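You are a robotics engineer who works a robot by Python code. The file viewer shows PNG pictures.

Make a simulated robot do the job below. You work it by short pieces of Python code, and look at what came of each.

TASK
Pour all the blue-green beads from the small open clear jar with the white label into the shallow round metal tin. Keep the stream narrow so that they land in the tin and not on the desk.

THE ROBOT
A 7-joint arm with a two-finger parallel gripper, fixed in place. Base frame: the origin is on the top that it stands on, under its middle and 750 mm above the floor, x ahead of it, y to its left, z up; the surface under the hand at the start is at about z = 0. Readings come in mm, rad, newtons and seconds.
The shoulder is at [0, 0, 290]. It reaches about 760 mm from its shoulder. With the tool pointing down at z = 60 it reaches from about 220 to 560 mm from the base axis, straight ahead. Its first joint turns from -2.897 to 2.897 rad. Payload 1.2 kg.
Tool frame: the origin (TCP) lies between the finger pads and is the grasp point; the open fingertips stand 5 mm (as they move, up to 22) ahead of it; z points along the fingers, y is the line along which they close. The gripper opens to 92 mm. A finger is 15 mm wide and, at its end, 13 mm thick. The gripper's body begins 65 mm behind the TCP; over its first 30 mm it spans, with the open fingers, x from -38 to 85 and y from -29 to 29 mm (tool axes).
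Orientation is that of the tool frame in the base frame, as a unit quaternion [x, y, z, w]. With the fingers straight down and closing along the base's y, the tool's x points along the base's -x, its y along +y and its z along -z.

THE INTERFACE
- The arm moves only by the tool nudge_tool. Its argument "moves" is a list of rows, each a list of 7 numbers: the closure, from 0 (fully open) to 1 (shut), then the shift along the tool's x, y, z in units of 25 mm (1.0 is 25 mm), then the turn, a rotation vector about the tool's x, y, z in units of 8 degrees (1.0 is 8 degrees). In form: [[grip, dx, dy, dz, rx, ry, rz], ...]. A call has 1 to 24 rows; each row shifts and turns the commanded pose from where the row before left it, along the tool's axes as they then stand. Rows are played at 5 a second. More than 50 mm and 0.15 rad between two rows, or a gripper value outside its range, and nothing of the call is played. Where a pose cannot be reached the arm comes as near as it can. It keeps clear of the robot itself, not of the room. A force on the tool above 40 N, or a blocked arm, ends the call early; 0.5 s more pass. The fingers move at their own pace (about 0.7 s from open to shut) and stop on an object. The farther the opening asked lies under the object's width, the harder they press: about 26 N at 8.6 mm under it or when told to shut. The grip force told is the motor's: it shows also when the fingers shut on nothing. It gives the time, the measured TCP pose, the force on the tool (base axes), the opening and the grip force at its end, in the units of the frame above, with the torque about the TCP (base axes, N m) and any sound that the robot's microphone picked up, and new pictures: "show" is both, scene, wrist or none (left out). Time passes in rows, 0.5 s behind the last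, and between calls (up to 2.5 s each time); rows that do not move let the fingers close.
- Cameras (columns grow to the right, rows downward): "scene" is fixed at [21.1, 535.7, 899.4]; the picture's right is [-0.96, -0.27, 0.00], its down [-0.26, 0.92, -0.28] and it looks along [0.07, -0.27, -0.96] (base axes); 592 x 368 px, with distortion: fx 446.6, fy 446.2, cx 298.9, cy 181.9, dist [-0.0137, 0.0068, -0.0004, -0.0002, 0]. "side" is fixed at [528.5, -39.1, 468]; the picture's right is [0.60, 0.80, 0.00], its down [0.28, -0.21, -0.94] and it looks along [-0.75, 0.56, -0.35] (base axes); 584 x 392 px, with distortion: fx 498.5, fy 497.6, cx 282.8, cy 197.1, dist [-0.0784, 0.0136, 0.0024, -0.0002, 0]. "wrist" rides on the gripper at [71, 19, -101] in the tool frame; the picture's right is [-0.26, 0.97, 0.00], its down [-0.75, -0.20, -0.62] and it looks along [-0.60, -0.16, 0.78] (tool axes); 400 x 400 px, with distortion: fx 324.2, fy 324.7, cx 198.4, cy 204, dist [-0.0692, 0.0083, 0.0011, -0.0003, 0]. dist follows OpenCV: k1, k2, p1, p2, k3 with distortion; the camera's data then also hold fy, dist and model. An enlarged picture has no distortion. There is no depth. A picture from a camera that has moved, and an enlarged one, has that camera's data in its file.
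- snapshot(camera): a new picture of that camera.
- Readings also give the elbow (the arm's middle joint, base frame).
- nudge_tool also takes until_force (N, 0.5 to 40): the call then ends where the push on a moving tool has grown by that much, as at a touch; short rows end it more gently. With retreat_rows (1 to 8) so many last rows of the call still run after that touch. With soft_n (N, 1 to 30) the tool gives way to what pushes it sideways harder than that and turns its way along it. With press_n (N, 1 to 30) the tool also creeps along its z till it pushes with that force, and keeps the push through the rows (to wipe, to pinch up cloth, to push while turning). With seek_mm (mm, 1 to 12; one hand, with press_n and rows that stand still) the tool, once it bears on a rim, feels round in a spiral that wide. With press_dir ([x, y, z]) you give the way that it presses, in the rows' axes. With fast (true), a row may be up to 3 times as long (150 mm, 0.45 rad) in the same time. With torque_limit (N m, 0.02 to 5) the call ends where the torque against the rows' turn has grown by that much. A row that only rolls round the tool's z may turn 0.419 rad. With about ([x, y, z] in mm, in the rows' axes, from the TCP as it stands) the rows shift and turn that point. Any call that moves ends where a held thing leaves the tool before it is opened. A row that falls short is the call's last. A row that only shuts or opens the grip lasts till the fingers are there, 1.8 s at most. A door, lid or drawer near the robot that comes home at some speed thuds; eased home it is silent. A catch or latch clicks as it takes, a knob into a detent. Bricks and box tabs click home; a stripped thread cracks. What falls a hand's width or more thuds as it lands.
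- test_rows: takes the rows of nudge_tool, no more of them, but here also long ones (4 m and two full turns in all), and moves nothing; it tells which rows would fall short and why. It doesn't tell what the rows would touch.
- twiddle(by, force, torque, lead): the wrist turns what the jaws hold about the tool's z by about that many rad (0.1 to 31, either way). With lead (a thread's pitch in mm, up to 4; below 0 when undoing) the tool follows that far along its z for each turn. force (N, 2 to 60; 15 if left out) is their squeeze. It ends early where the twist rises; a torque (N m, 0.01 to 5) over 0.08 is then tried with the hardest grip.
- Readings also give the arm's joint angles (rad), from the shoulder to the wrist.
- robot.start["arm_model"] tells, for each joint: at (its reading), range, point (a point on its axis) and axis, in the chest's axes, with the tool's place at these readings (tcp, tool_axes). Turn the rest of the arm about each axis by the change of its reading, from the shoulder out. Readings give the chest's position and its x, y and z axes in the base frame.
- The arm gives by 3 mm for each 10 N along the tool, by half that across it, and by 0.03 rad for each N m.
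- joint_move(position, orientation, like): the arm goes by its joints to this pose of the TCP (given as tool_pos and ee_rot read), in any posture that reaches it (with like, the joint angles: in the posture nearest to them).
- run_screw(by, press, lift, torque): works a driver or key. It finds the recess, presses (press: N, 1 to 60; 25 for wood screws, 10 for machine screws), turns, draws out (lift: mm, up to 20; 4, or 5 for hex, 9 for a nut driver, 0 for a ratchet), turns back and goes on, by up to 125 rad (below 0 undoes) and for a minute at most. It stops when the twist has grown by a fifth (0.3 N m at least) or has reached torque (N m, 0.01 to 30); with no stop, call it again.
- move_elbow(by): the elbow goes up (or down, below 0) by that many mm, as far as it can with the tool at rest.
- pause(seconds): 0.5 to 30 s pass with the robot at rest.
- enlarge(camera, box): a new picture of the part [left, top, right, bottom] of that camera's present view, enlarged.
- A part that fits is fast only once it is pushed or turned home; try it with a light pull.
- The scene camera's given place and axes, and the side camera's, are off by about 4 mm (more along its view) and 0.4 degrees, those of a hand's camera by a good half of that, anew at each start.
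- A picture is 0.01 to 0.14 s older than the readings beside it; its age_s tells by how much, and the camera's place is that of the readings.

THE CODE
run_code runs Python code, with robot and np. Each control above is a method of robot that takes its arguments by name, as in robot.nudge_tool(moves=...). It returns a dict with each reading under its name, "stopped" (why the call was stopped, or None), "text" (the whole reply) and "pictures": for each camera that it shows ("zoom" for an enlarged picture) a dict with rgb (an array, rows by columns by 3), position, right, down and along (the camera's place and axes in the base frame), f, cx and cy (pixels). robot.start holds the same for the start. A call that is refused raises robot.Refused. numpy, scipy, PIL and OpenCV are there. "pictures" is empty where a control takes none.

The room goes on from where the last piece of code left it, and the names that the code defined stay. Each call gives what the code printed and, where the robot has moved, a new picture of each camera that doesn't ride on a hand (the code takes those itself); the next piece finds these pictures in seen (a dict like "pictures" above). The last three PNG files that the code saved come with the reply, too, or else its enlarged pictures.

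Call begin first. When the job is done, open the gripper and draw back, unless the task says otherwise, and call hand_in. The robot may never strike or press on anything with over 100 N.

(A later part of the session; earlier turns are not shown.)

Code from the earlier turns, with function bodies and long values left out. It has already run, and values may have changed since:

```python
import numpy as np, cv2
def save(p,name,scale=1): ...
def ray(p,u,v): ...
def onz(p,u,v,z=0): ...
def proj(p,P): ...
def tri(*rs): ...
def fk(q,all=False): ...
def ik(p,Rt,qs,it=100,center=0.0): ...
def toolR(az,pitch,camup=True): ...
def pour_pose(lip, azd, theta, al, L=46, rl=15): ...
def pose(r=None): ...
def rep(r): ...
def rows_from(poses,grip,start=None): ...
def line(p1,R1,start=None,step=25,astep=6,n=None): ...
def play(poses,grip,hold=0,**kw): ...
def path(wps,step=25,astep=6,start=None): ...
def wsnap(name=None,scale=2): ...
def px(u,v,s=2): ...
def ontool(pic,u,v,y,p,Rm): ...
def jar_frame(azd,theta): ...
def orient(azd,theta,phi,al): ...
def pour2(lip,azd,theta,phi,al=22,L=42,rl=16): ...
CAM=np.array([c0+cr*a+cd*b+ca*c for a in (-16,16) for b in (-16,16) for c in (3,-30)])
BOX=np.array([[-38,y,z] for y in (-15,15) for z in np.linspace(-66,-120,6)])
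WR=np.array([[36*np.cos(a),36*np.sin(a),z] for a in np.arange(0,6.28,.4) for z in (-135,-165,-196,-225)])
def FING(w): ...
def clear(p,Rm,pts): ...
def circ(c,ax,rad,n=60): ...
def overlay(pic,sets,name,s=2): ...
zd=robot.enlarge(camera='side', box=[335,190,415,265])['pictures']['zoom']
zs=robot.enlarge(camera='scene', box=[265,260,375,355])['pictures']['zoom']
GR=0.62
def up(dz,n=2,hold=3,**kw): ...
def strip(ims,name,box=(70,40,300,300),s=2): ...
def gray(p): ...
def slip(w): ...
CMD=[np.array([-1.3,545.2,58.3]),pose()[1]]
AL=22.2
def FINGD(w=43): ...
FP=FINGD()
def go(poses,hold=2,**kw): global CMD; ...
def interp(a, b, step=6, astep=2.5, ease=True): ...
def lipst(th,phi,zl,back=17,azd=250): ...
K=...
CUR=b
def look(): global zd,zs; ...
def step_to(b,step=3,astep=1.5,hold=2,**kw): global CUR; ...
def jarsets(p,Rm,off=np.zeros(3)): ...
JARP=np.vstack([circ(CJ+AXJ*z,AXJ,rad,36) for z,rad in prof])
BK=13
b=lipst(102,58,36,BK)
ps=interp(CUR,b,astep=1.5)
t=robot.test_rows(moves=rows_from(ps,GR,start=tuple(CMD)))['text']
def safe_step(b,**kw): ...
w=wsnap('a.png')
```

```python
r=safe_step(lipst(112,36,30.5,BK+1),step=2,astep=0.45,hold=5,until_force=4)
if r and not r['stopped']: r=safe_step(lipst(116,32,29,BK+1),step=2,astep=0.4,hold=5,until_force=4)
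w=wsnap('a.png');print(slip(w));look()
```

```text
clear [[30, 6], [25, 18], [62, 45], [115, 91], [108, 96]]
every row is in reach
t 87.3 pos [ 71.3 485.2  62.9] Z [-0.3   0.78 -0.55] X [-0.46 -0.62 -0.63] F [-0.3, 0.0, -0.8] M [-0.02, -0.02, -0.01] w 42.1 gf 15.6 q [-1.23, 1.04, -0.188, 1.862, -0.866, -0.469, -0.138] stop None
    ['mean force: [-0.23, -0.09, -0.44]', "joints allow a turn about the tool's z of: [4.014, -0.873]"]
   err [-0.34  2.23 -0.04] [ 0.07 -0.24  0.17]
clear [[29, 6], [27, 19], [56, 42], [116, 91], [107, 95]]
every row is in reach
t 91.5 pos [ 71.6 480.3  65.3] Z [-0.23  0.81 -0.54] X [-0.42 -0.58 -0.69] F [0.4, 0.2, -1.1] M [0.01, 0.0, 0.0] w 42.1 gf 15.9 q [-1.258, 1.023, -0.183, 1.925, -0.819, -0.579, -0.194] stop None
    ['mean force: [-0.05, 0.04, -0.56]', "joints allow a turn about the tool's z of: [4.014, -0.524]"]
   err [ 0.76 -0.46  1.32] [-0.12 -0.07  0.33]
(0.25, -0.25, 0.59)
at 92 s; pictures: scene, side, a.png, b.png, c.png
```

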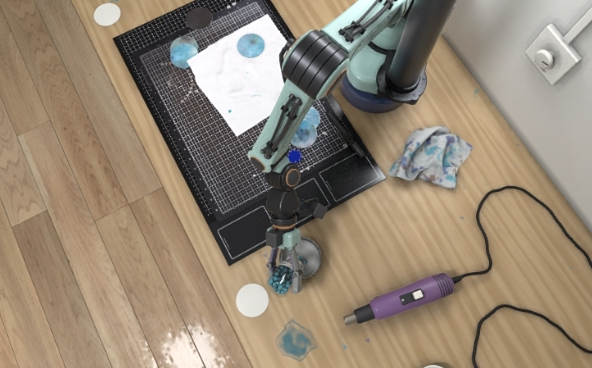

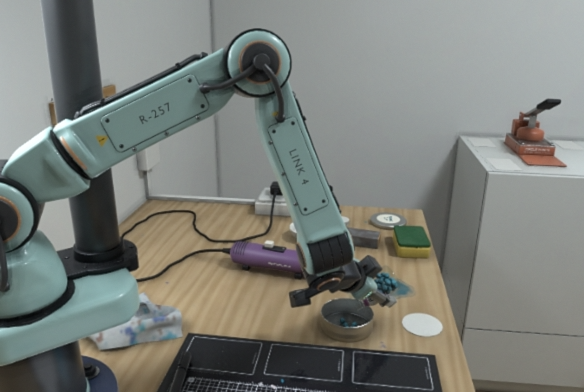

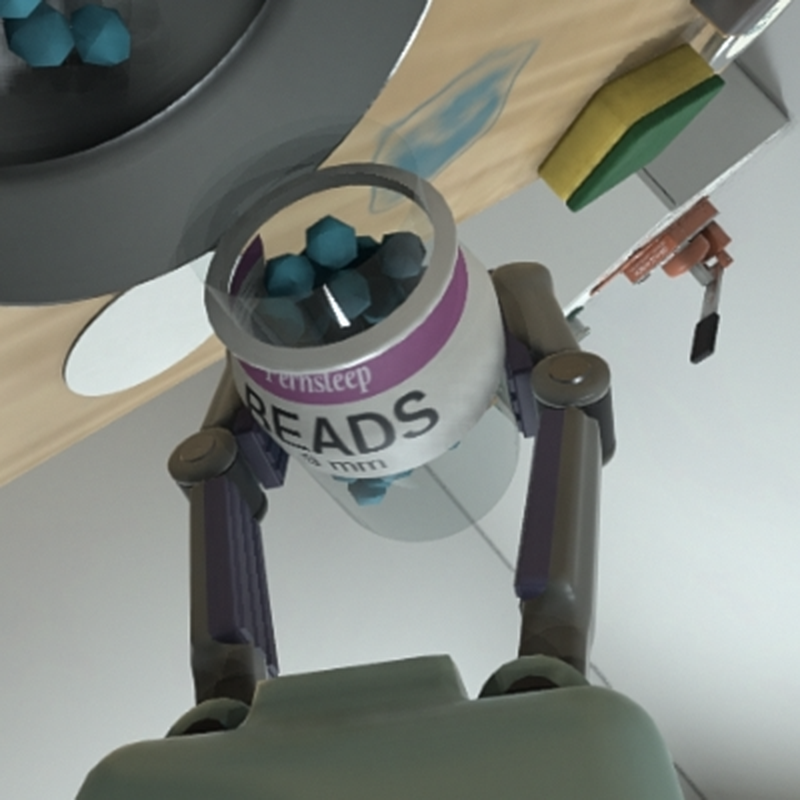

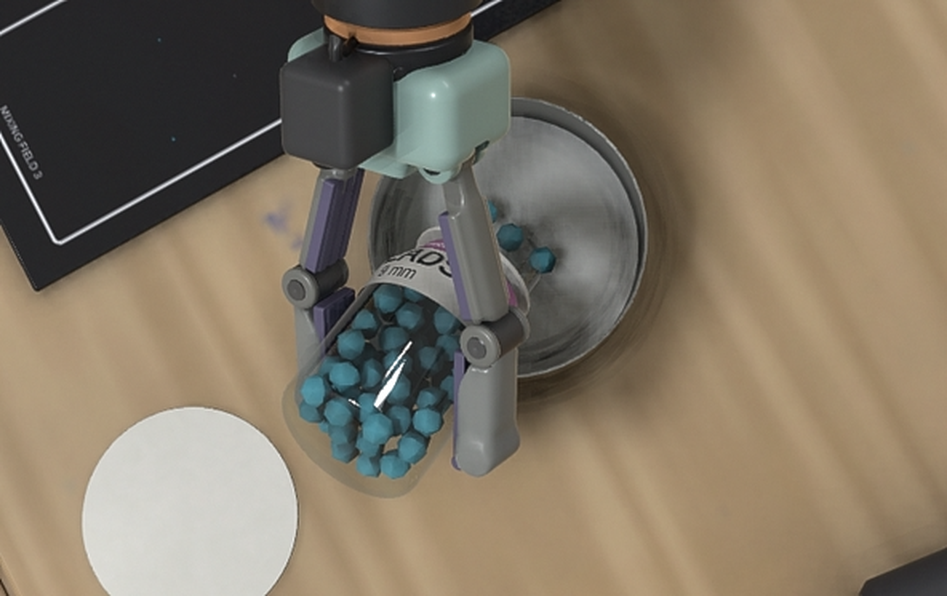

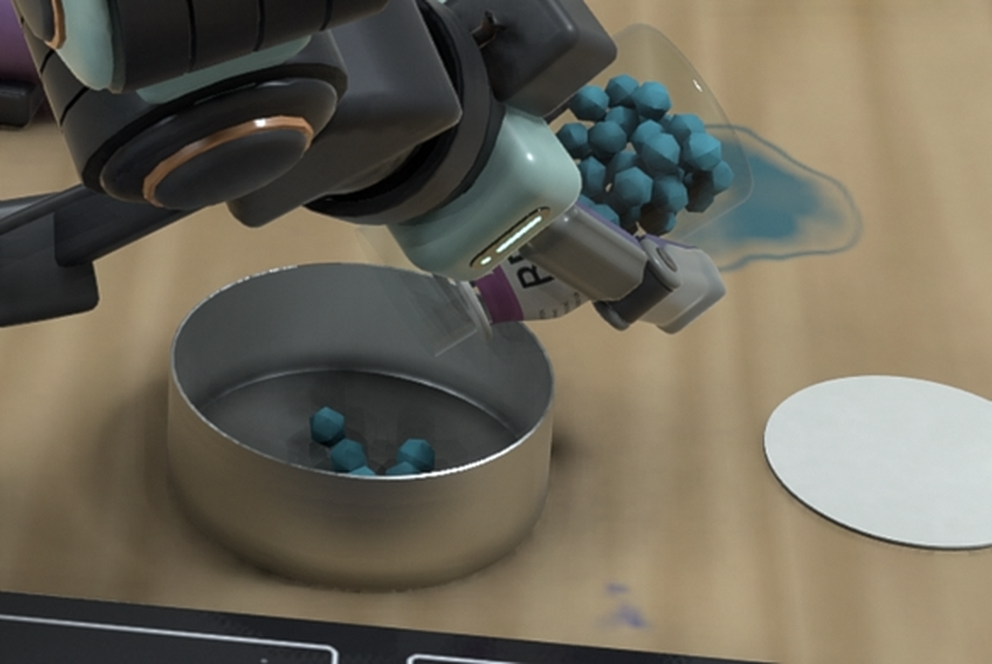

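```python
r=safe_step(lipst(118,56,28.5,BK+1),step=2,astep=1.2,hold=4,until_force=4)
w=wsnap('a.png');print(slip(w));look()
```

```text
clear [[28, 6], [27, 15], [40, 37], [96, 78], [68, 82]]
every row is in reach
t 95.9 pos [ 71.4 480.7  66.2] Z [-0.52  0.8  -0.29] X [-0.53 -0.57 -0.63] F [-0.4, -0.4, -0.5] M [0.0, -0.01, 0.01] w 42.1 gf 15.4 q [-0.977, 1.269, -0.052, 1.665, -1.232, -0.307, -0.384] stop None
    ["joints allow a turn about the tool's z of: [4.189, -2.618]"]
t 97.4 pos [ 71.5 480.7  65.9] Z [-0.52  0.8  -0.28] X [-0.54 -0.57 -0.62] F [-0.3, -0.4, -1.0] M [0.02, -0.01, 0.01] w 42.1 gf 15.6 q [-0.972, 1.278, -0.049, 1.656, -1.243, -0.305, -0.386] stop None
    ['mean force: [-0.01, 0.15, -0.54]', "joints allow a turn about the tool's z of: [4.189, -2.618]"]
   err [1.09 1.11 1.21] [ 0.01 -0.2   0.01]
(15.5, 150.0, 0.53)
at 97 s; pictures: scene, side, a.png, b.png, c.png
```

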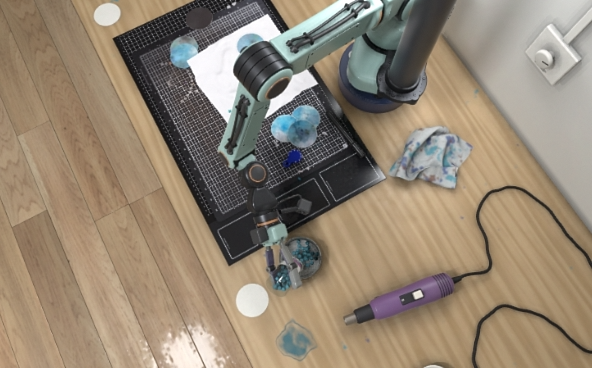

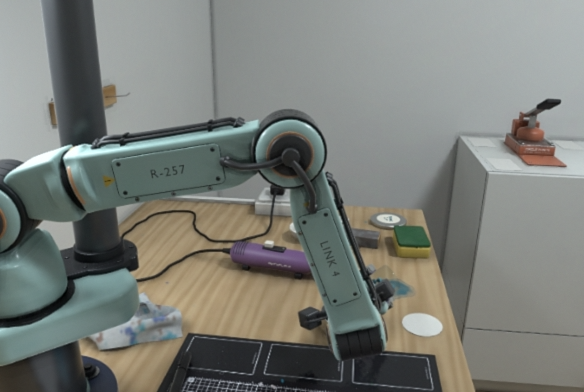

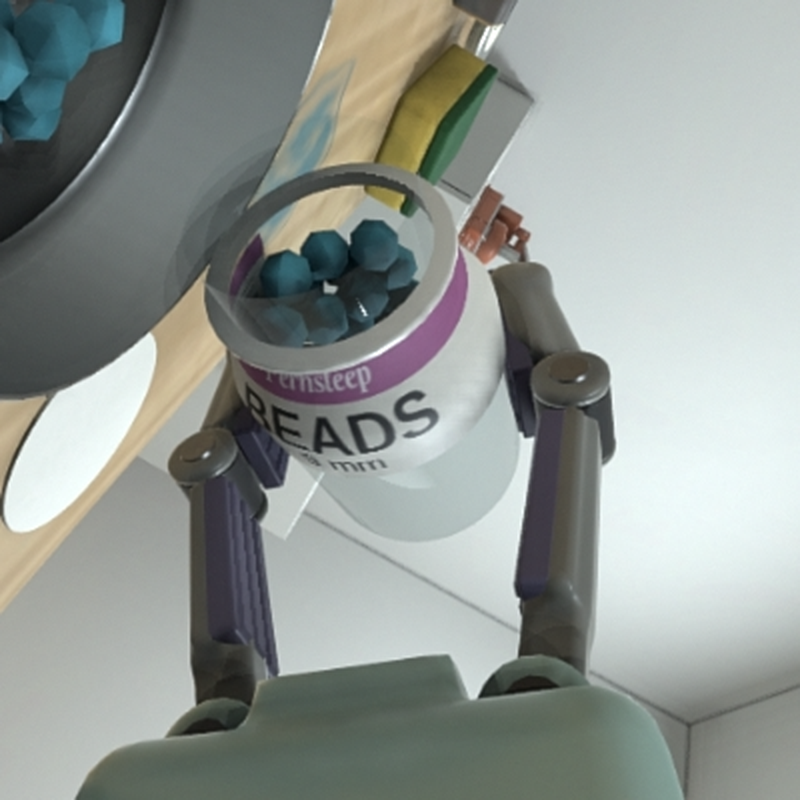

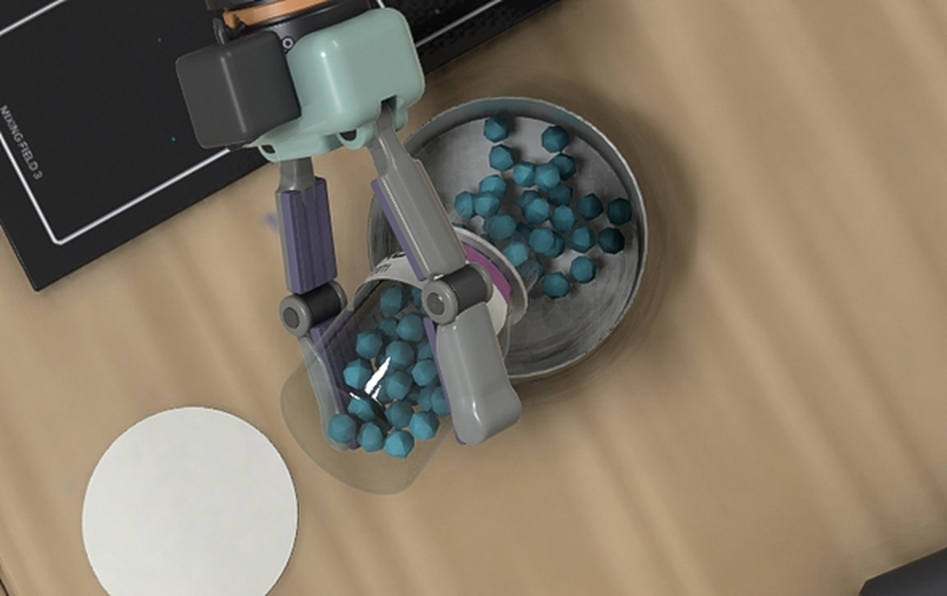

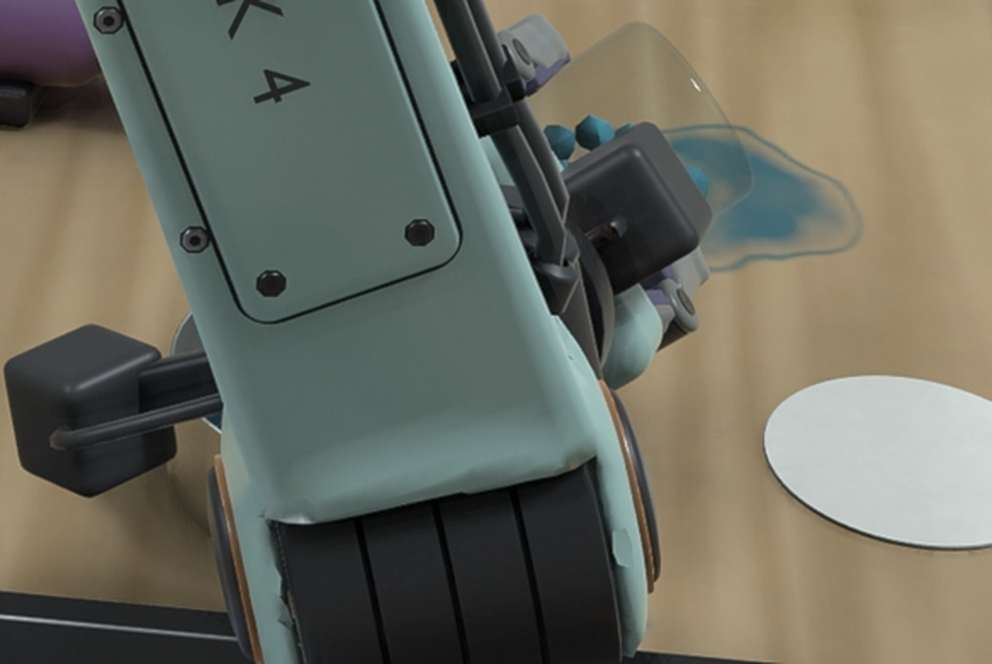

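```python
r=safe_step(lipst(123,30,28,BK+5),step=2,astep=1.2,hold=5,until_force=4)
w=wsnap('a.png');look()
```

```text
clear [[28, 7], [27, 15], [40, 35], [97, 79], [71, 82]]
every row is in reach
t 101.6 pos [ 70.1 480.2  67.6] Z [-0.23  0.86 -0.45] X [-0.4  -0.5  -0.77] F [0.2, 0.5, -0.3] M [0.01, 0.02, -0.05] w 42.1 gf 15.0 q [-1.136, 1.072, -0.054, 1.946, -0.876, -0.663, -0.421] stop None
    ["joints allow a turn about the tool's z of: [4.189, -1.396]"]
t 103.9 pos [ 71.5 481.   66.8] Z [-0.18  0.87 -0.46] X [-0.38 -0.5  -0.78] F [0.3, -0.1, -0.7] M [-0.01, 0.02, 0.03] w 42.1 gf 15.5 q [-1.162, 1.052, -0.049, 1.969, -0.808, -0.712, -0.4] stop None
    ['mean force: [-0.14, 0.23, -0.52]', "joints allow a turn about the tool's z of: [4.189, -1.047]"]
   err [ 0.84  0.73 -0.22] [ 0.29 -0.21  0.32]
at 104 s; pictures: scene, side, a.png, b.png, c.png
```

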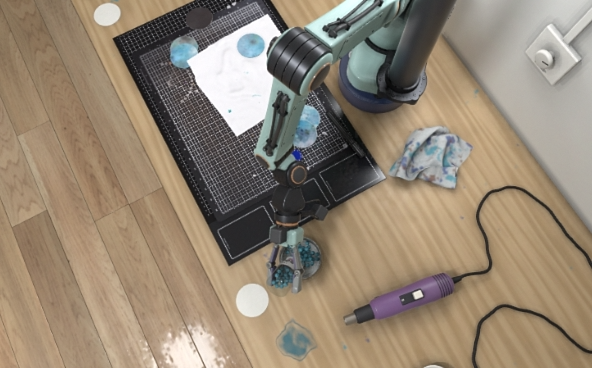

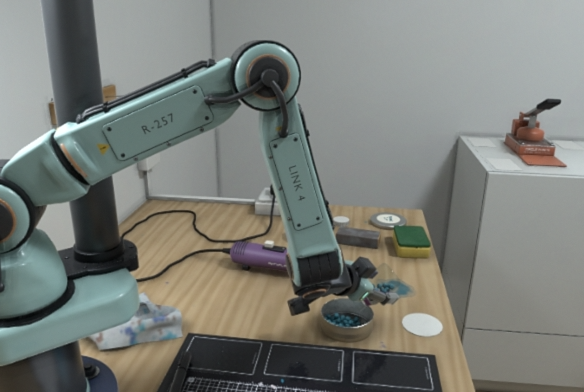

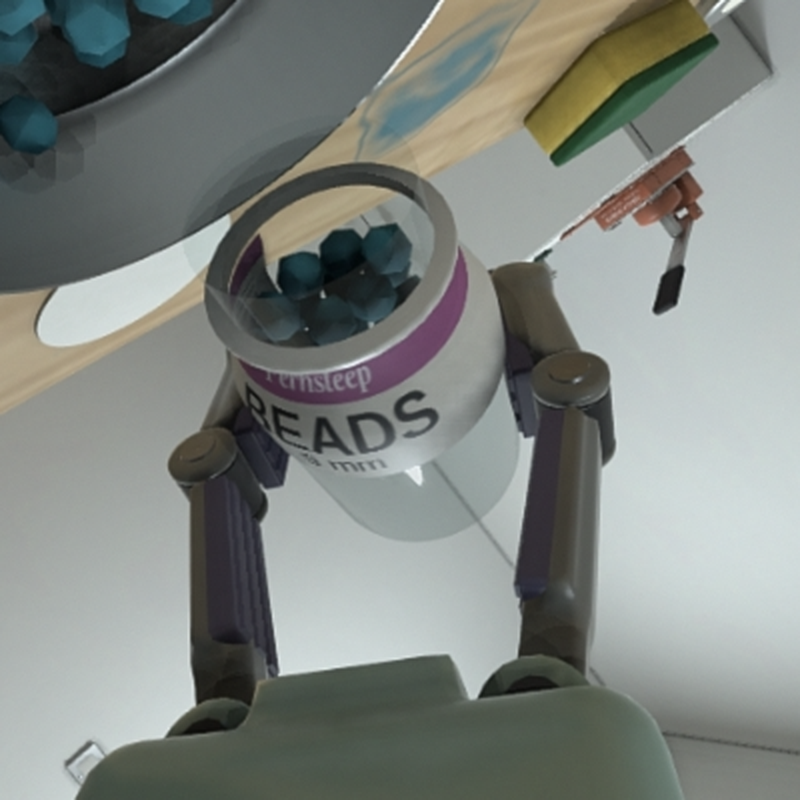

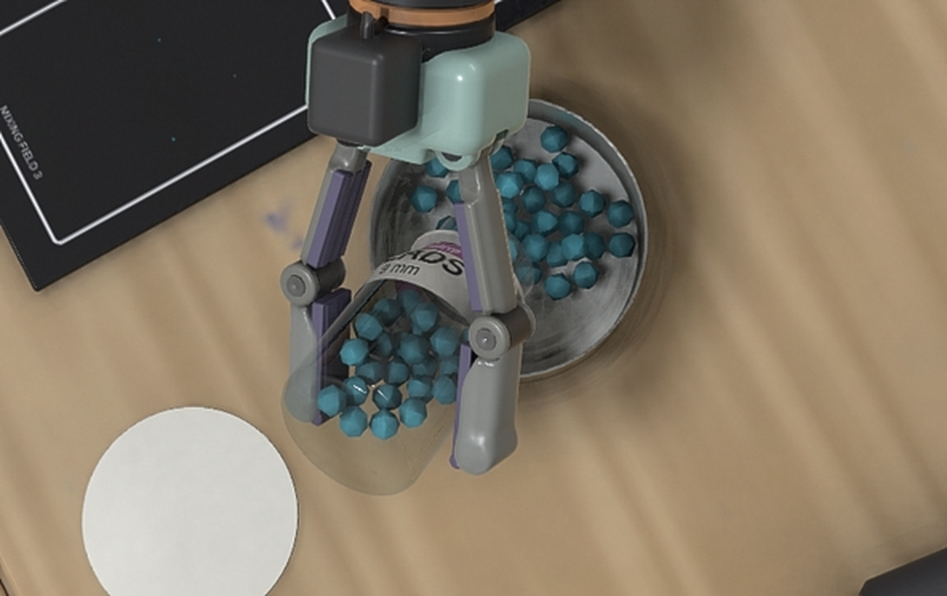

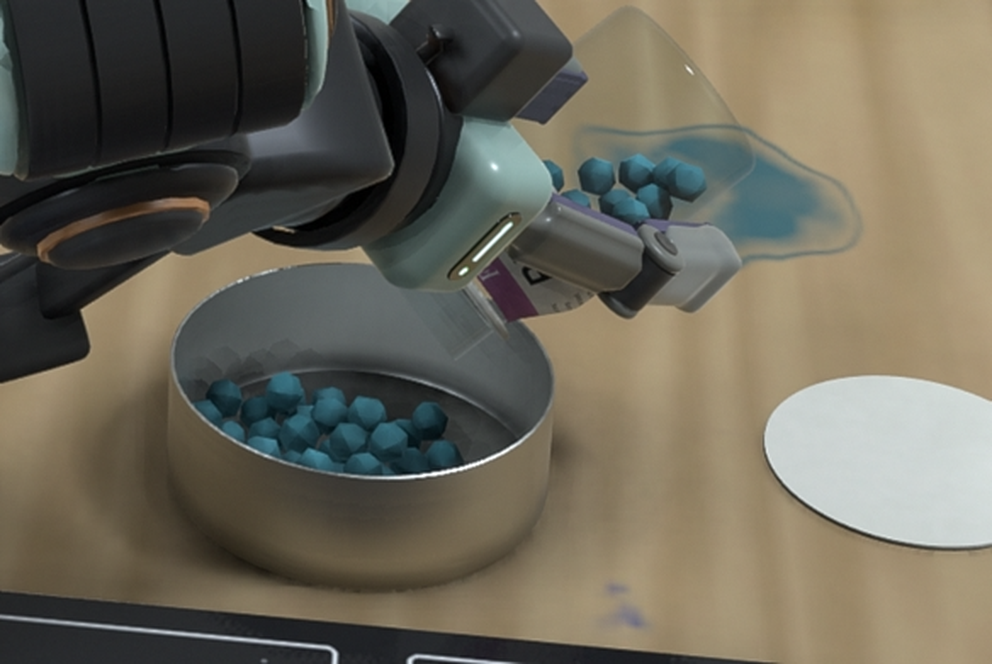

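```python
r=safe_step(lipst(130,14,28,BK+6),step=2,astep=0.9,hold=5,until_force=4)
w=wsnap('a.png')
def look():
    global zs,zd
    zs=robot.enlarge(camera='scene', box=[245,222,345,312])['pictures']['zoom'];save(zs,'b.png',1.6)
    zd=robot.enlarge(camera='side', box=[270,262,430,362])['pictures']['zoom'];save(zd,'c.png',1.7)
look()
```

```text
clear [[28, 8], [36, 24], [31, 33], [122, 94], [98, 87]]
every row is in reach
t 108.2 pos [ 70.5 476.9  71.3] Z [ 0.08  0.89 -0.45] X [-0.25 -0.41 -0.88] F [0.5, -0.7, -0.3] M [0.0, 0.01, -0.04] w 42.1 gf 15.9 q [-1.29, 0.993, 0.066, 2.086, -0.227, -1.025, -0.103] stop None
    ["joints allow a turn about the tool's z of: [4.538, 0.0]"]
t 110.0 pos [ 70.4 476.9  71.2] Z [ 0.09  0.89 -0.44] X [-0.24 -0.41 -0.88] F [0.3, -0.3, 0.6] M [-0.04, -0.04, 0.01] w 42.1 gf 15.6 q [-1.292, 0.995, 0.082, 2.086, -0.18, -1.035, -0.072] stop None
    ['mean force: [0.18, 0.28, -0.29]', "joints allow a turn about the tool's z of: [4.538, 0.0]"]
   err [1.11 0.38 0.73] [ 0.3  -0.24 -0.12]
at 111 s; pictures: scene, side, a.png, b.png, c.png
```

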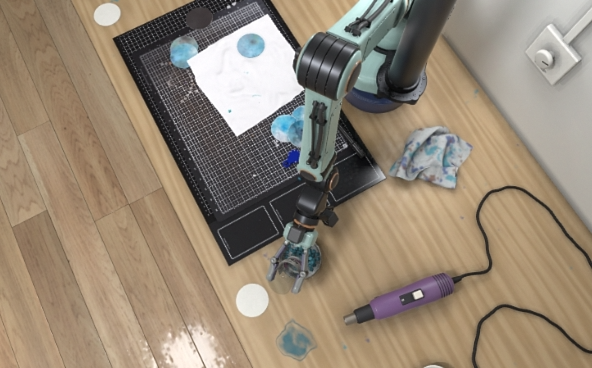

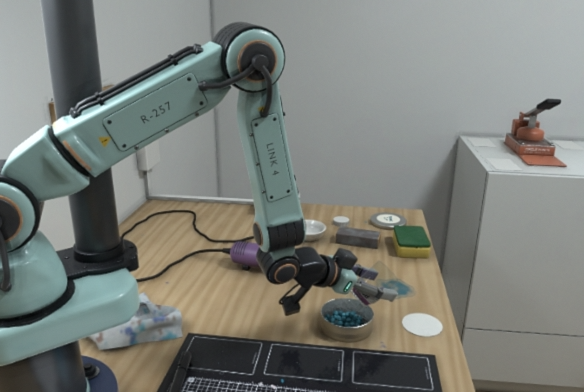

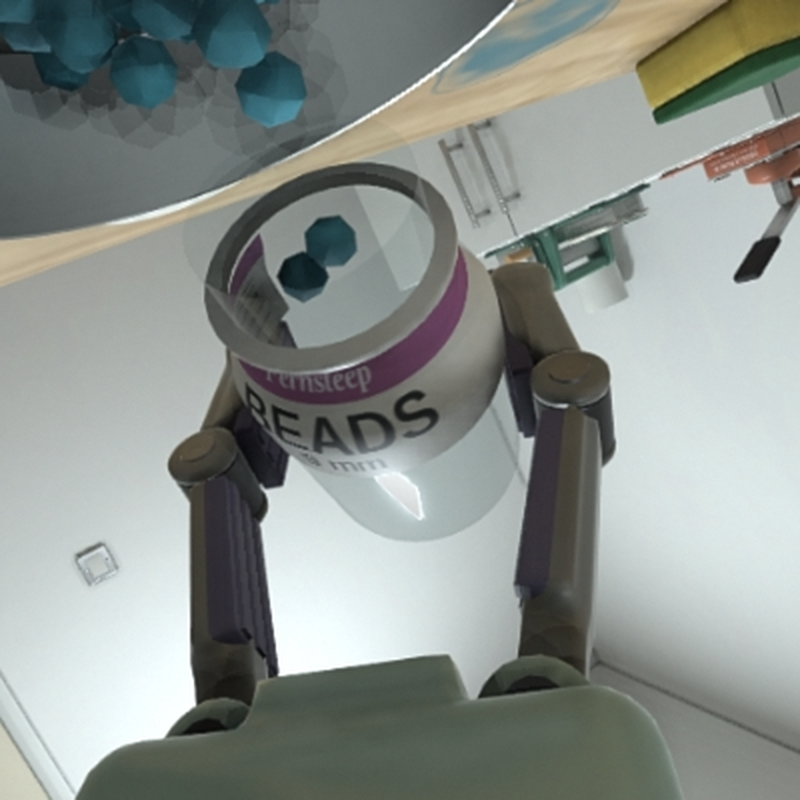

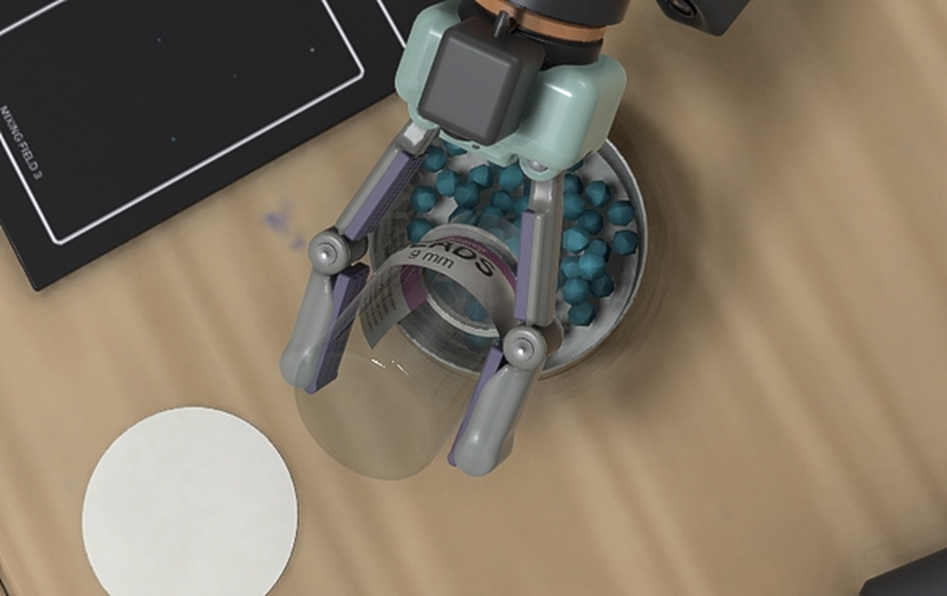

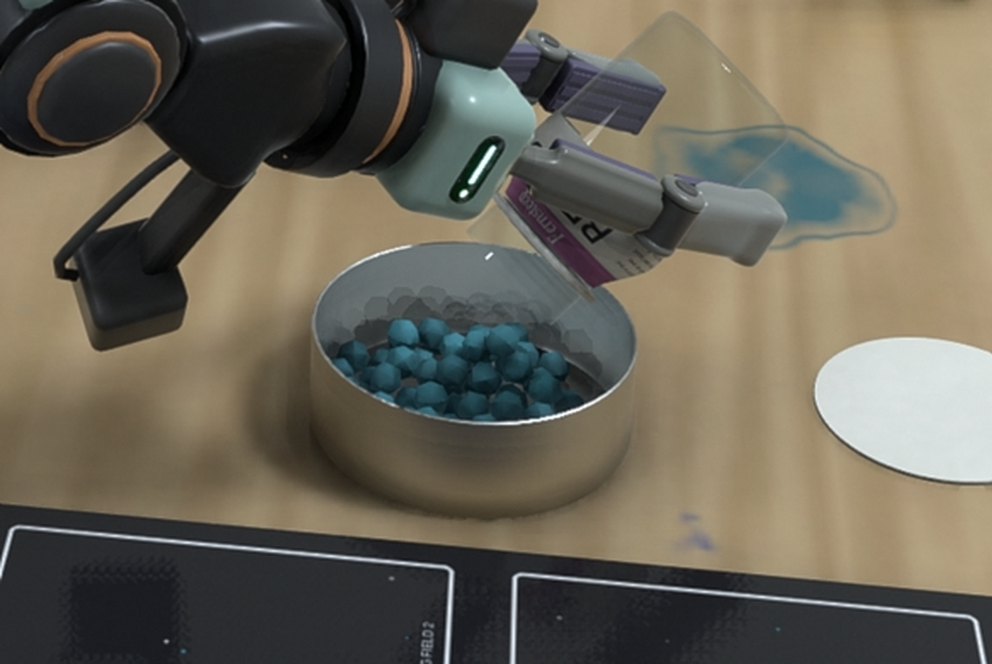

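```python
r=safe_step(lipst(140,28,37,BK+4),step=1.5,astep=0.9,hold=5,until_force=4)
w=wsnap('a.png');look()
```

```text
clear [[29, 11], [47, 29], [17, 33], [129, 101], [80, 85]]
every row is in reach
t 115.6 pos [ 67.1 468.9  84. ] Z [-0.1   0.96 -0.24] X [-0.28 -0.26 -0.93] F [-0.5, -0.2, -0.3] M [0.0, 0.0, -0.02] w 42.1 gf 15.5 q [-1.155, 1.208, -0.073, 2.03, -1.326, -1.004, -1.047] stop None
    ["joints allow a turn about the tool's z of: [4.712, -1.92]"]
t 117.0 pos [ 66.8 467.4  82.2] Z [-0.11  0.96 -0.23] X [-0.28 -0.26 -0.93] F [-0.6, -0.7, -0.2] M [0.01, 0.02, 0.01] w 42.1 gf 15.2 q [-1.121, 1.218, -0.045, 2.026, -1.34, -0.977, -1.091] stop None
    ['mean force: [0.06, -0.02, -0.1]', "joints allow a turn about the tool's z of: [4.712, -1.92]"]
   err [ 0.84  0.05 -1.09] [ 0.13 -0.38  0.26]
at 117 s; pictures: scene, side, a.png, b.png, c.png
```

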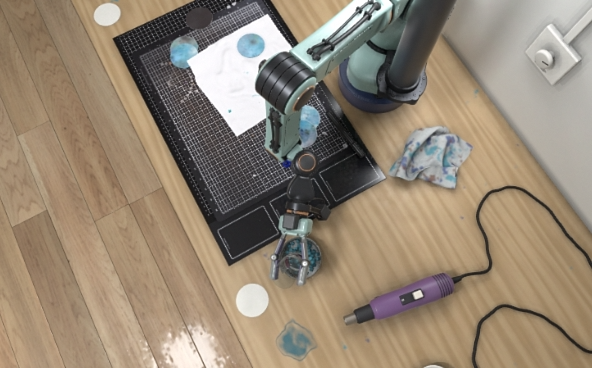

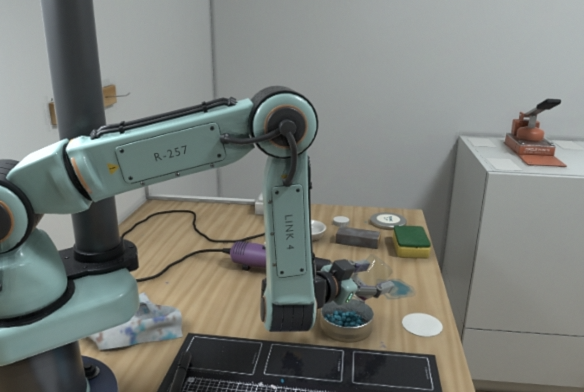

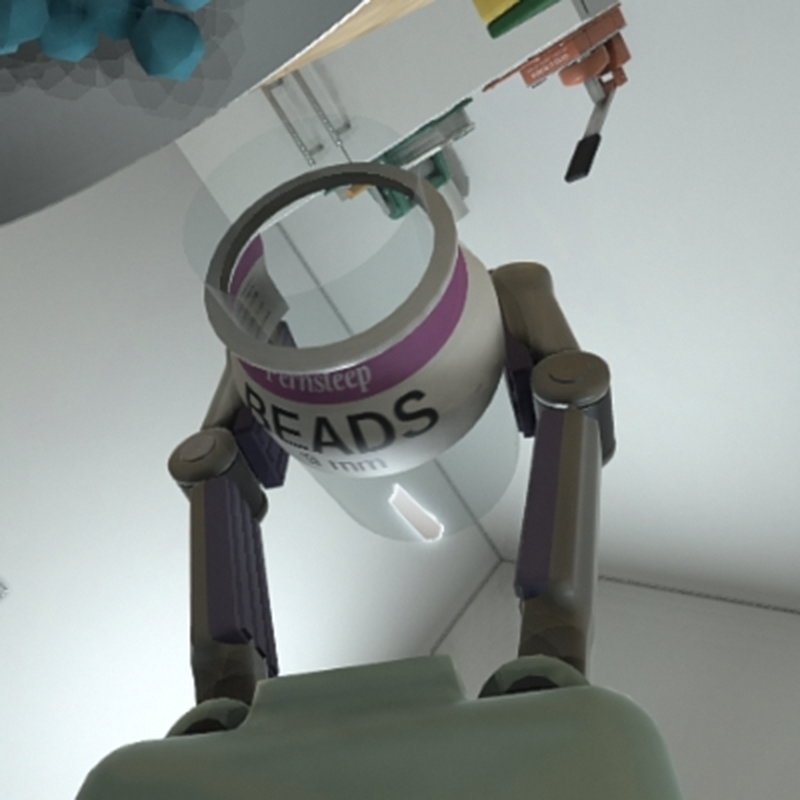

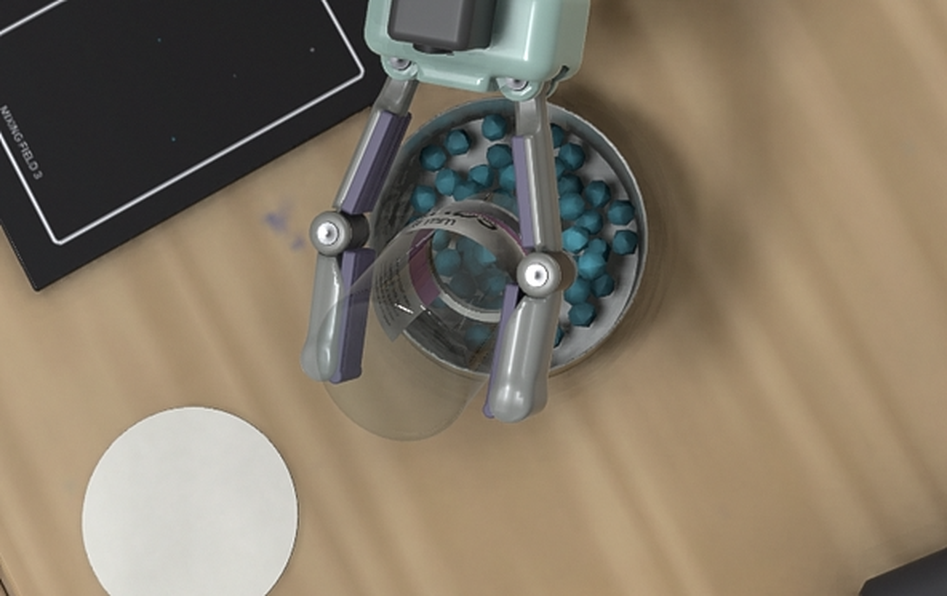

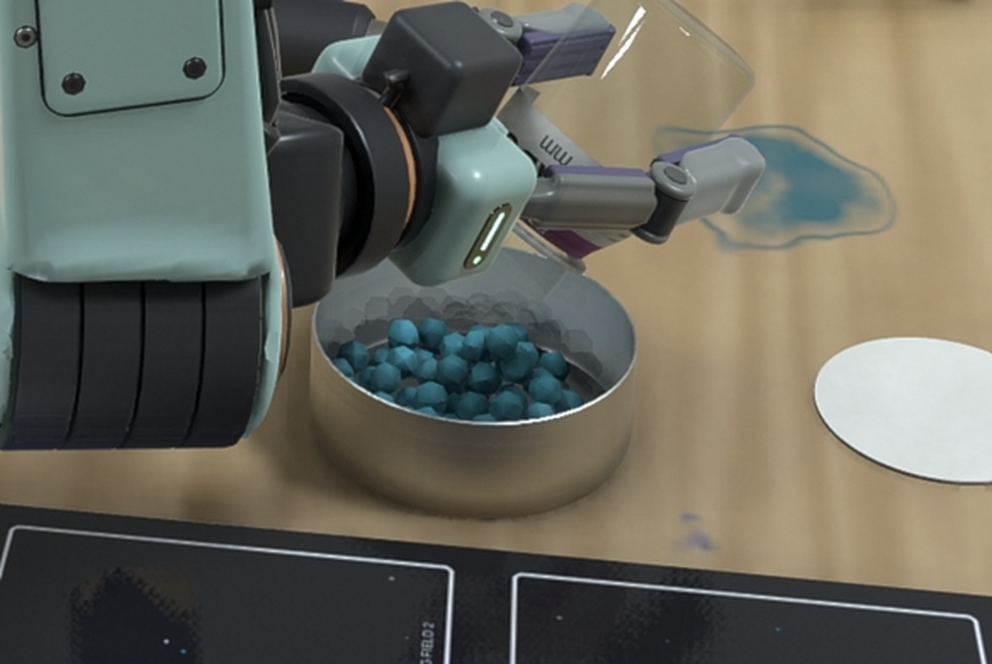

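```python
BKW=[lipst(125,32,44,BK+2),lipst(100,36,54,BK+2),lipst(80,38,66,BK+2),lipst(62,42,86,BK+4),K[4],K[3],K[2],K[1]]
t=robot.test_rows(moves=rows_from([(k[0],orient(k[3],k[1],k[2],AL)) for k in BKW],GR,start=tuple(CMD)))['text'];print(t)
for a,b in zip([CUR]+BKW[:-1],BKW):
    ps=interp(a,b)
    print(b[0].round(),b[1:],len(ps),[np.min([clear(p,Rt,P) for p,Rt in ps],0).tolist() for P in (JARP,FP,CAM,BOX,WR)])
if t.startswith('every'):
    for b in BKW[:4]:
        r=step_to(b,step=4,astep=2.2,hold=1)
        if r['stopped']: break
    w=wsnap('a.png');look()
```

```text
every row is in reach
[ 69. 476.  84.] (125, 32, 250) 7 [[38, 21], [52, 35], [20, 34], [130, 102], [83, 86]]
[ 74. 489.  78.] (100, 36, 250) 11 [[44, 23], [38, 27], [58, 46], [131, 108], [112, 102]]
[ 76. 495.  74.] (80, 38, 250) 9 [[46, 23], [34, 17], [104, 78], [121, 110], [144, 125]]
[ 77. 497.  78.] (62, 42, 250) 8 [[44, 26], [34, 13], [138, 110], [114, 110], [158, 142]]
[ 76. 495.  85.] (40, 58, 250) 11 [[44, 30], [38, 14], [169, 140], [95, 99], [138, 152]]
[ 75. 497.  92.] (22, 95, 250) 17 [[48, 29], [48, 19], [180, 156], [74, 64], [101, 117]]
[ 50. 515.  88.] (0, 135, 250) 19 [[56, 30], [64, 36], [177, 150], [71, 43], [96, 81]]
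[ -1. 545.  80.] (0, 165, 250) 12 [[50, 34], [63, 59], [170, 141], [70, 42], [98, 71]]
t 119.0 pos [ 69.8 476.7  84. ] Z [-0.2   0.88 -0.43] X [-0.38 -0.47 -0.8 ] F [0.2, 0.5, 0.6] M [-0.03, 0.01, 0.02] w 42.1 gf 15.6 q [-1.112, 1.026, -0.014, 2.007, -0.864, -0.707, -0.482] stop None
    ["joints allow a turn about the tool's z of: [4.363, -1.745]"]
   err [ 0.64  0.55 -0.06] [ 0.05 -0.31 -0.06]
t 121.8 pos [ 75.7 489.2  79. ] Z [-0.34  0.66 -0.68] X [-0.5  -0.73 -0.47] F [0.3, 0.3, 0.1] M [-0.03, -0.01, -0.01] w 42.1 gf 15.4 q [-1.127, 0.949, -0.017, 1.772, -0.649, -0.133, 0.068] stop None
    ["joints allow a turn about the tool's z of: [3.84, -1.745]"]
   err [ 1.69 -0.28  1.08] [ 0.   -0.44  0.21]
t 124.1 pos [ 77.4 495.6  73.8] Z [-0.45  0.42 -0.79] X [-0.54 -0.83 -0.14] F [0.7, 0.3, -0.3] M [-0.01, -0.01, -0.03] w 42.1 gf 15.5 q [-1.096, 1.019, 0.03, 1.48, -0.648, 0.339, 0.393] stop None
    ["joints allow a turn about the tool's z of: [3.665, -2.094]"]
   err [1.49 0.9  0.2 ] [ 0.05 -0.48  0.21]
t 126.3 pos [ 77.2 497.8  78.6] Z [-0.57  0.22 -0.79] X [-0.56 -0.81  0.18] F [-0.4, 0.1, -0.6] M [-0.03, 0.0, 0.01] w 42.1 gf 15.0 q [-1.005, 1.178, 0.194, 1.133, -0.712, 0.787, 0.712] stop None
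    ["joints allow a turn about the tool's z of: [3.84, -4.189]"]
   err [0.62 1.27 0.54] [ 0.06 -0.26  0.14]
at 126 s; pictures: scene, side, a.png, b.png, c.png
```

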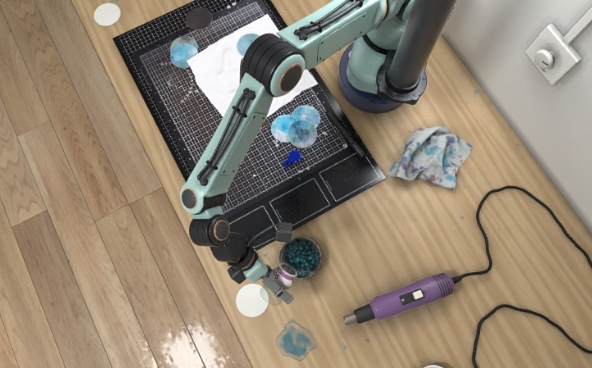

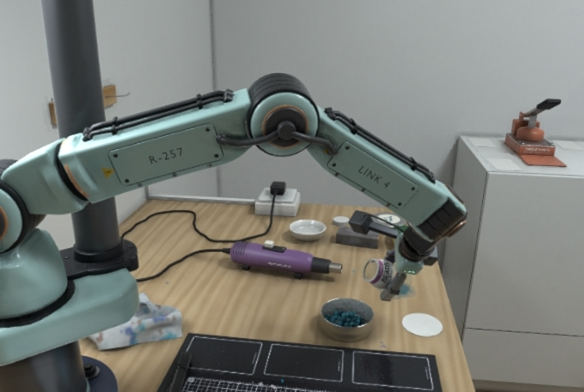

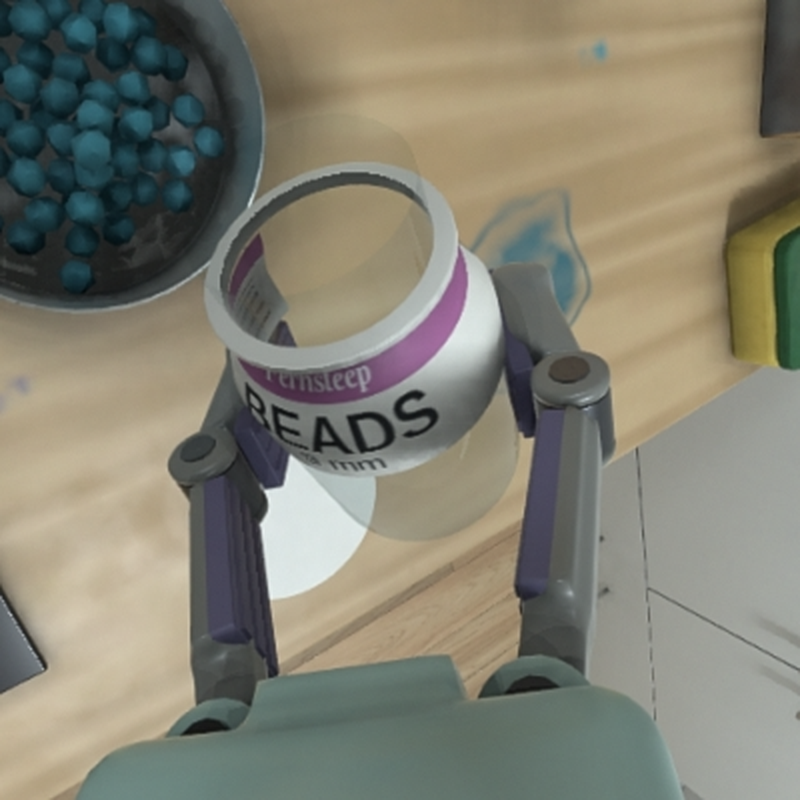

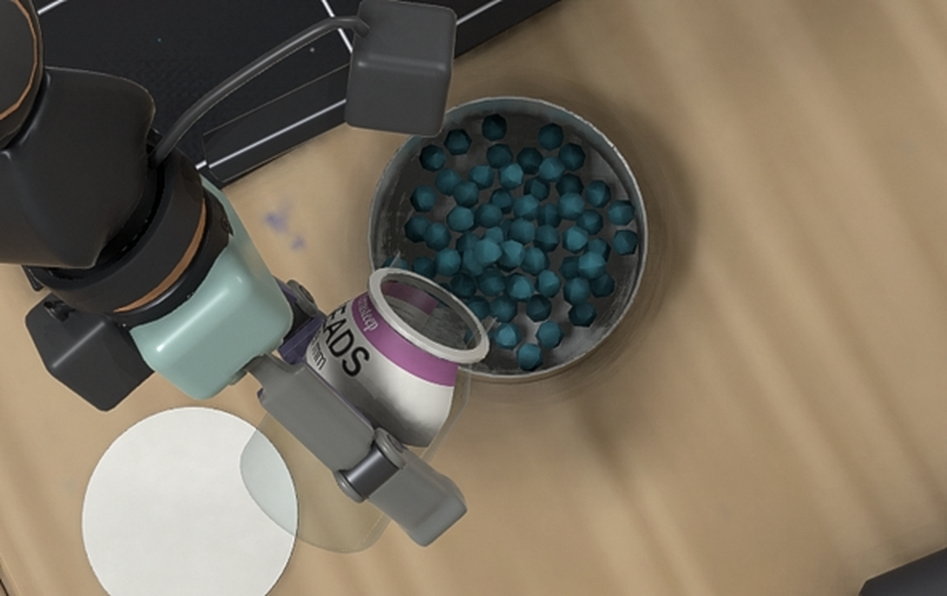

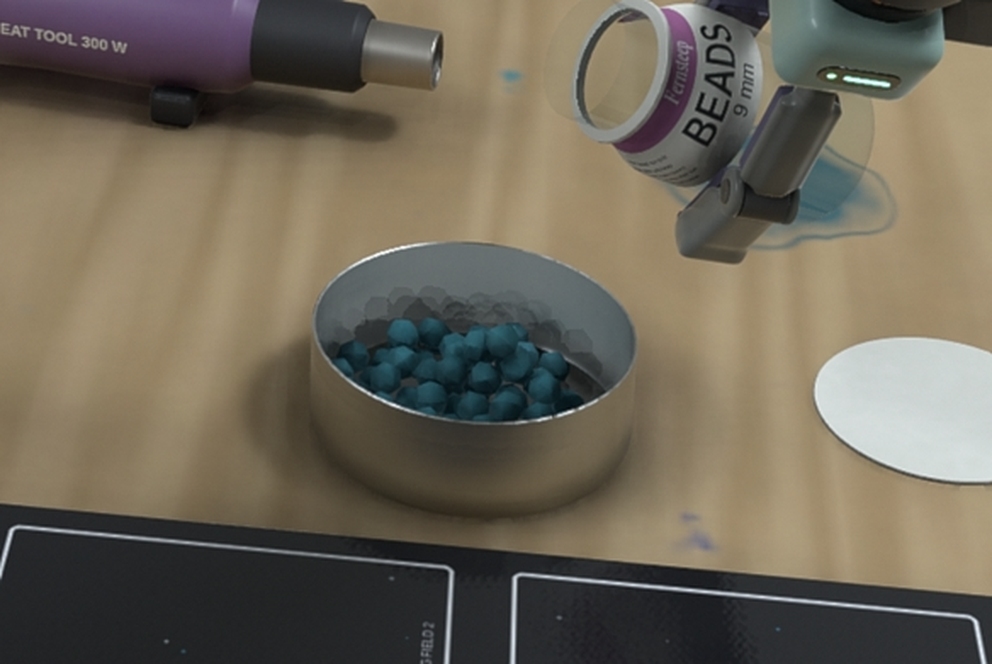

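```python
for b in BKW[4:]:
    r=step_to(b,step=4,astep=2.2,hold=1)
    if r['stopped']: break
w=wsnap('a.png');print(slip(w))
zs=robot.enlarge(camera='scene', box=[255,245,385,355])['pictures']['zoom'];save(zs,'b.png',1.6)
```

```text
t 129.4 pos [ 77.  495.5  85.3] Z [-0.78  0.14 -0.61] X [-0.56 -0.6   0.58] F [-0.2, -0.2, -0.8] M [-0.01, -0.01, -0.02] w 42.1 gf 15.2 q [-0.838, 1.463, 0.628, 0.81, -0.663, 1.206, 1.054] stop None
    ["joints allow a turn about the tool's z of: [3.665, -4.538]"]
   err [1.  0.5 0.3] [ 0.09 -0.12  0.21]
t 133.5 pos [ 75.1 497.1  91.2] Z [-0.8   0.51 -0.32] X [-0.46 -0.17  0.87] F [-0.3, 0.1, 0.1] M [-0.02, -0.02, -0.02] w 42.1 gf 15.6 q [-0.592, 1.459, 0.716, 1.269, -0.653, 0.668, 1.339] stop None
    ["joints allow a turn about the tool's z of: [2.793, -4.712]"]
   err [ 0.1  0.1 -0.8] [0.2  0.01 0.42]
t 138.0 pos [ 50.1 515.6  89.5] Z [-0.39  0.84 -0.38] X [-0.16  0.34  0.92] F [0.6, -0.3, 0.2] M [0.0, -0.01, -0.05] w 42.1 gf 15.4 q [-0.545, 1.374, 0.853, 1.792, -0.325, -0.23, 1.723] stop None
    ["joints allow a turn about the tool's z of: [1.745, -5.236]"]
   err [0.1 0.6 1.5] [-0.22 -0.17  0.22]
t 141.4 pos [  0.4 547.1  79.6] Z [ 0.08  0.92 -0.38] X [0.03 0.38 0.93] F [0.3, -0.5, -0.4] M [-0.01, -0.05, -0.01] w 42.1 gf 15.1 q [-0.81, 1.557, 1.119, 1.822, 0.19, -1.044, 2.091] stop None
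    ["joints allow a turn about the tool's z of: [1.745, -1.92]"]
   err [ 1.4  2.1 -0.4] [-0.02 -0.16  0.3 ]
(0.0, -0.75, 0.98)
at 141 s; pictures: scene, side, a.png, b.png
```

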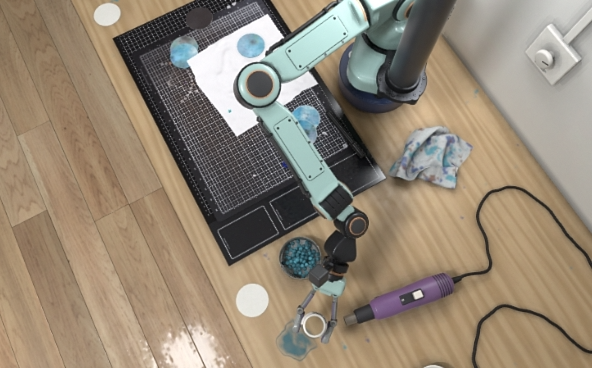

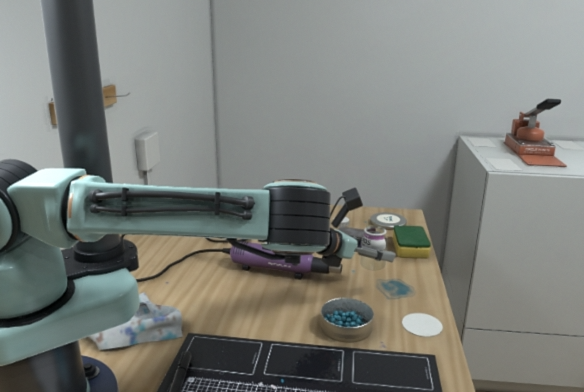

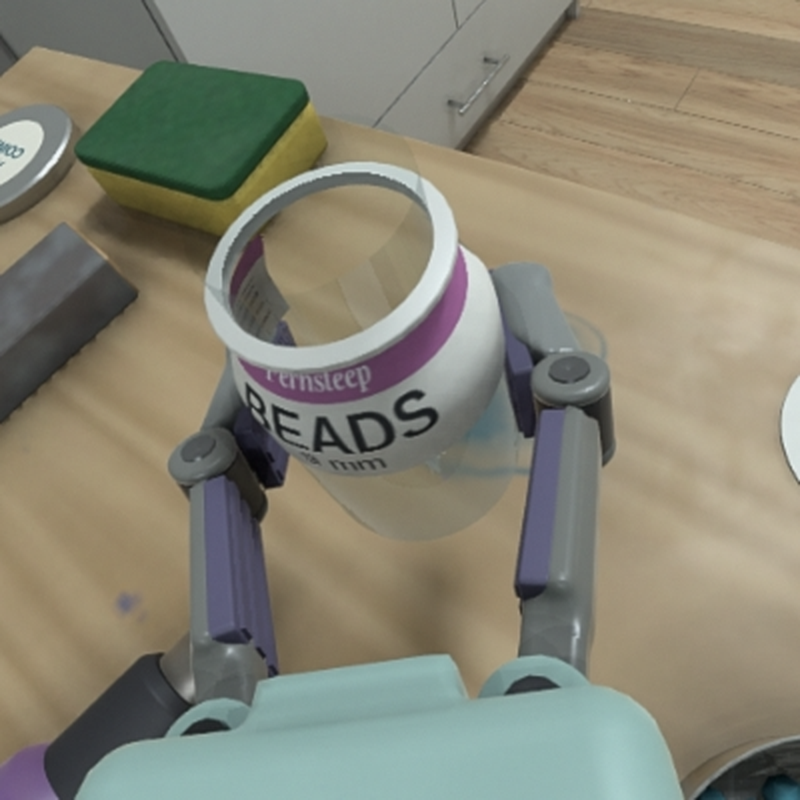

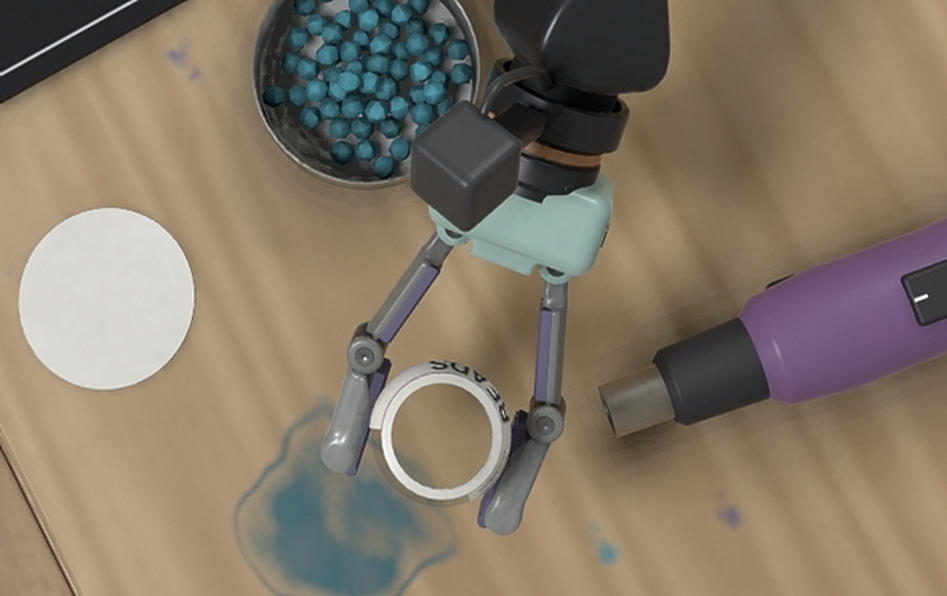

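```python
r=step_to((np.array([-1.5,544.6,35.]),0,165,250),step=4,hold=2,until_force=4)
if not r['stopped']:
    r=step_to((np.array([-1.5,544.6,28.]),0,165,250),step=0.6,hold=3,until_force=2)
r=rep(robot.pause(seconds=1))
w=wsnap('a.png');print(slip(w))
b=robot.enlarge(camera='side', box=[335,245,410,300])['pictures']['zoom'];save(b,'b.png',1.5)
```

```text
t 144.4 pos [  0.2 546.9  35.4] Z [ 0.08  0.92 -0.38] X [0.03 0.38 0.93] F [-0.2, -0.8, -0.4] M [0.01, 0.04, 0.0] w 42.1 gf 15.1 q [-0.88, 1.59, 0.944, 1.738, -0.031, -1.038, 2.033] stop None
    ['mean force: [0.29, -0.07, -0.19]', "joints allow a turn about the tool's z of: [1.745, -1.571]"]
   err [1.7 2.3 0.4] [ 0.03 -0.12  0.23]
t 146.8 pos [ -0.8 546.9  31.1] Z [ 0.08  0.92 -0.38] X [0.03 0.38 0.93] F [0.0, 0.3, 0.0] M [0.0, 0.0, -0.01] w 42.1 gf 15.5 q [-0.888, 1.595, 0.927, 1.724, -0.054, -1.037, 2.028] stop stopped in row 9: the force on the tool changed by as much as was asked; the commanded pose now lies on the row's line, as far along as the tool got
    ["joints allow a turn about the tool's z of: [1.745, -1.571]", "stopped in row 9: the force on the tool changed by as much as was asked; the commanded pose now lies on the row's line, as far along as the tool got"]
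   err [0. 0. 0.] [0. 0. 0.]
t 147.8 pos [ -0.8 546.9  31.1] Z [ 0.08  0.92 -0.38] X [0.03 0.38 0.93] F [0.4, 0.8, 0.2] M [0.02, 0.01, 0.03] w 42.1 gf 15.2 q [-0.888, 1.595, 0.927, 1.724, -0.054, -1.037, 2.028] stop None
    ['mean force: [0.29, -0.08, 0.54]']
(0.0, -0.75, 0.99)
at 148 s; pictures: scene, side, a.png, b.png
```

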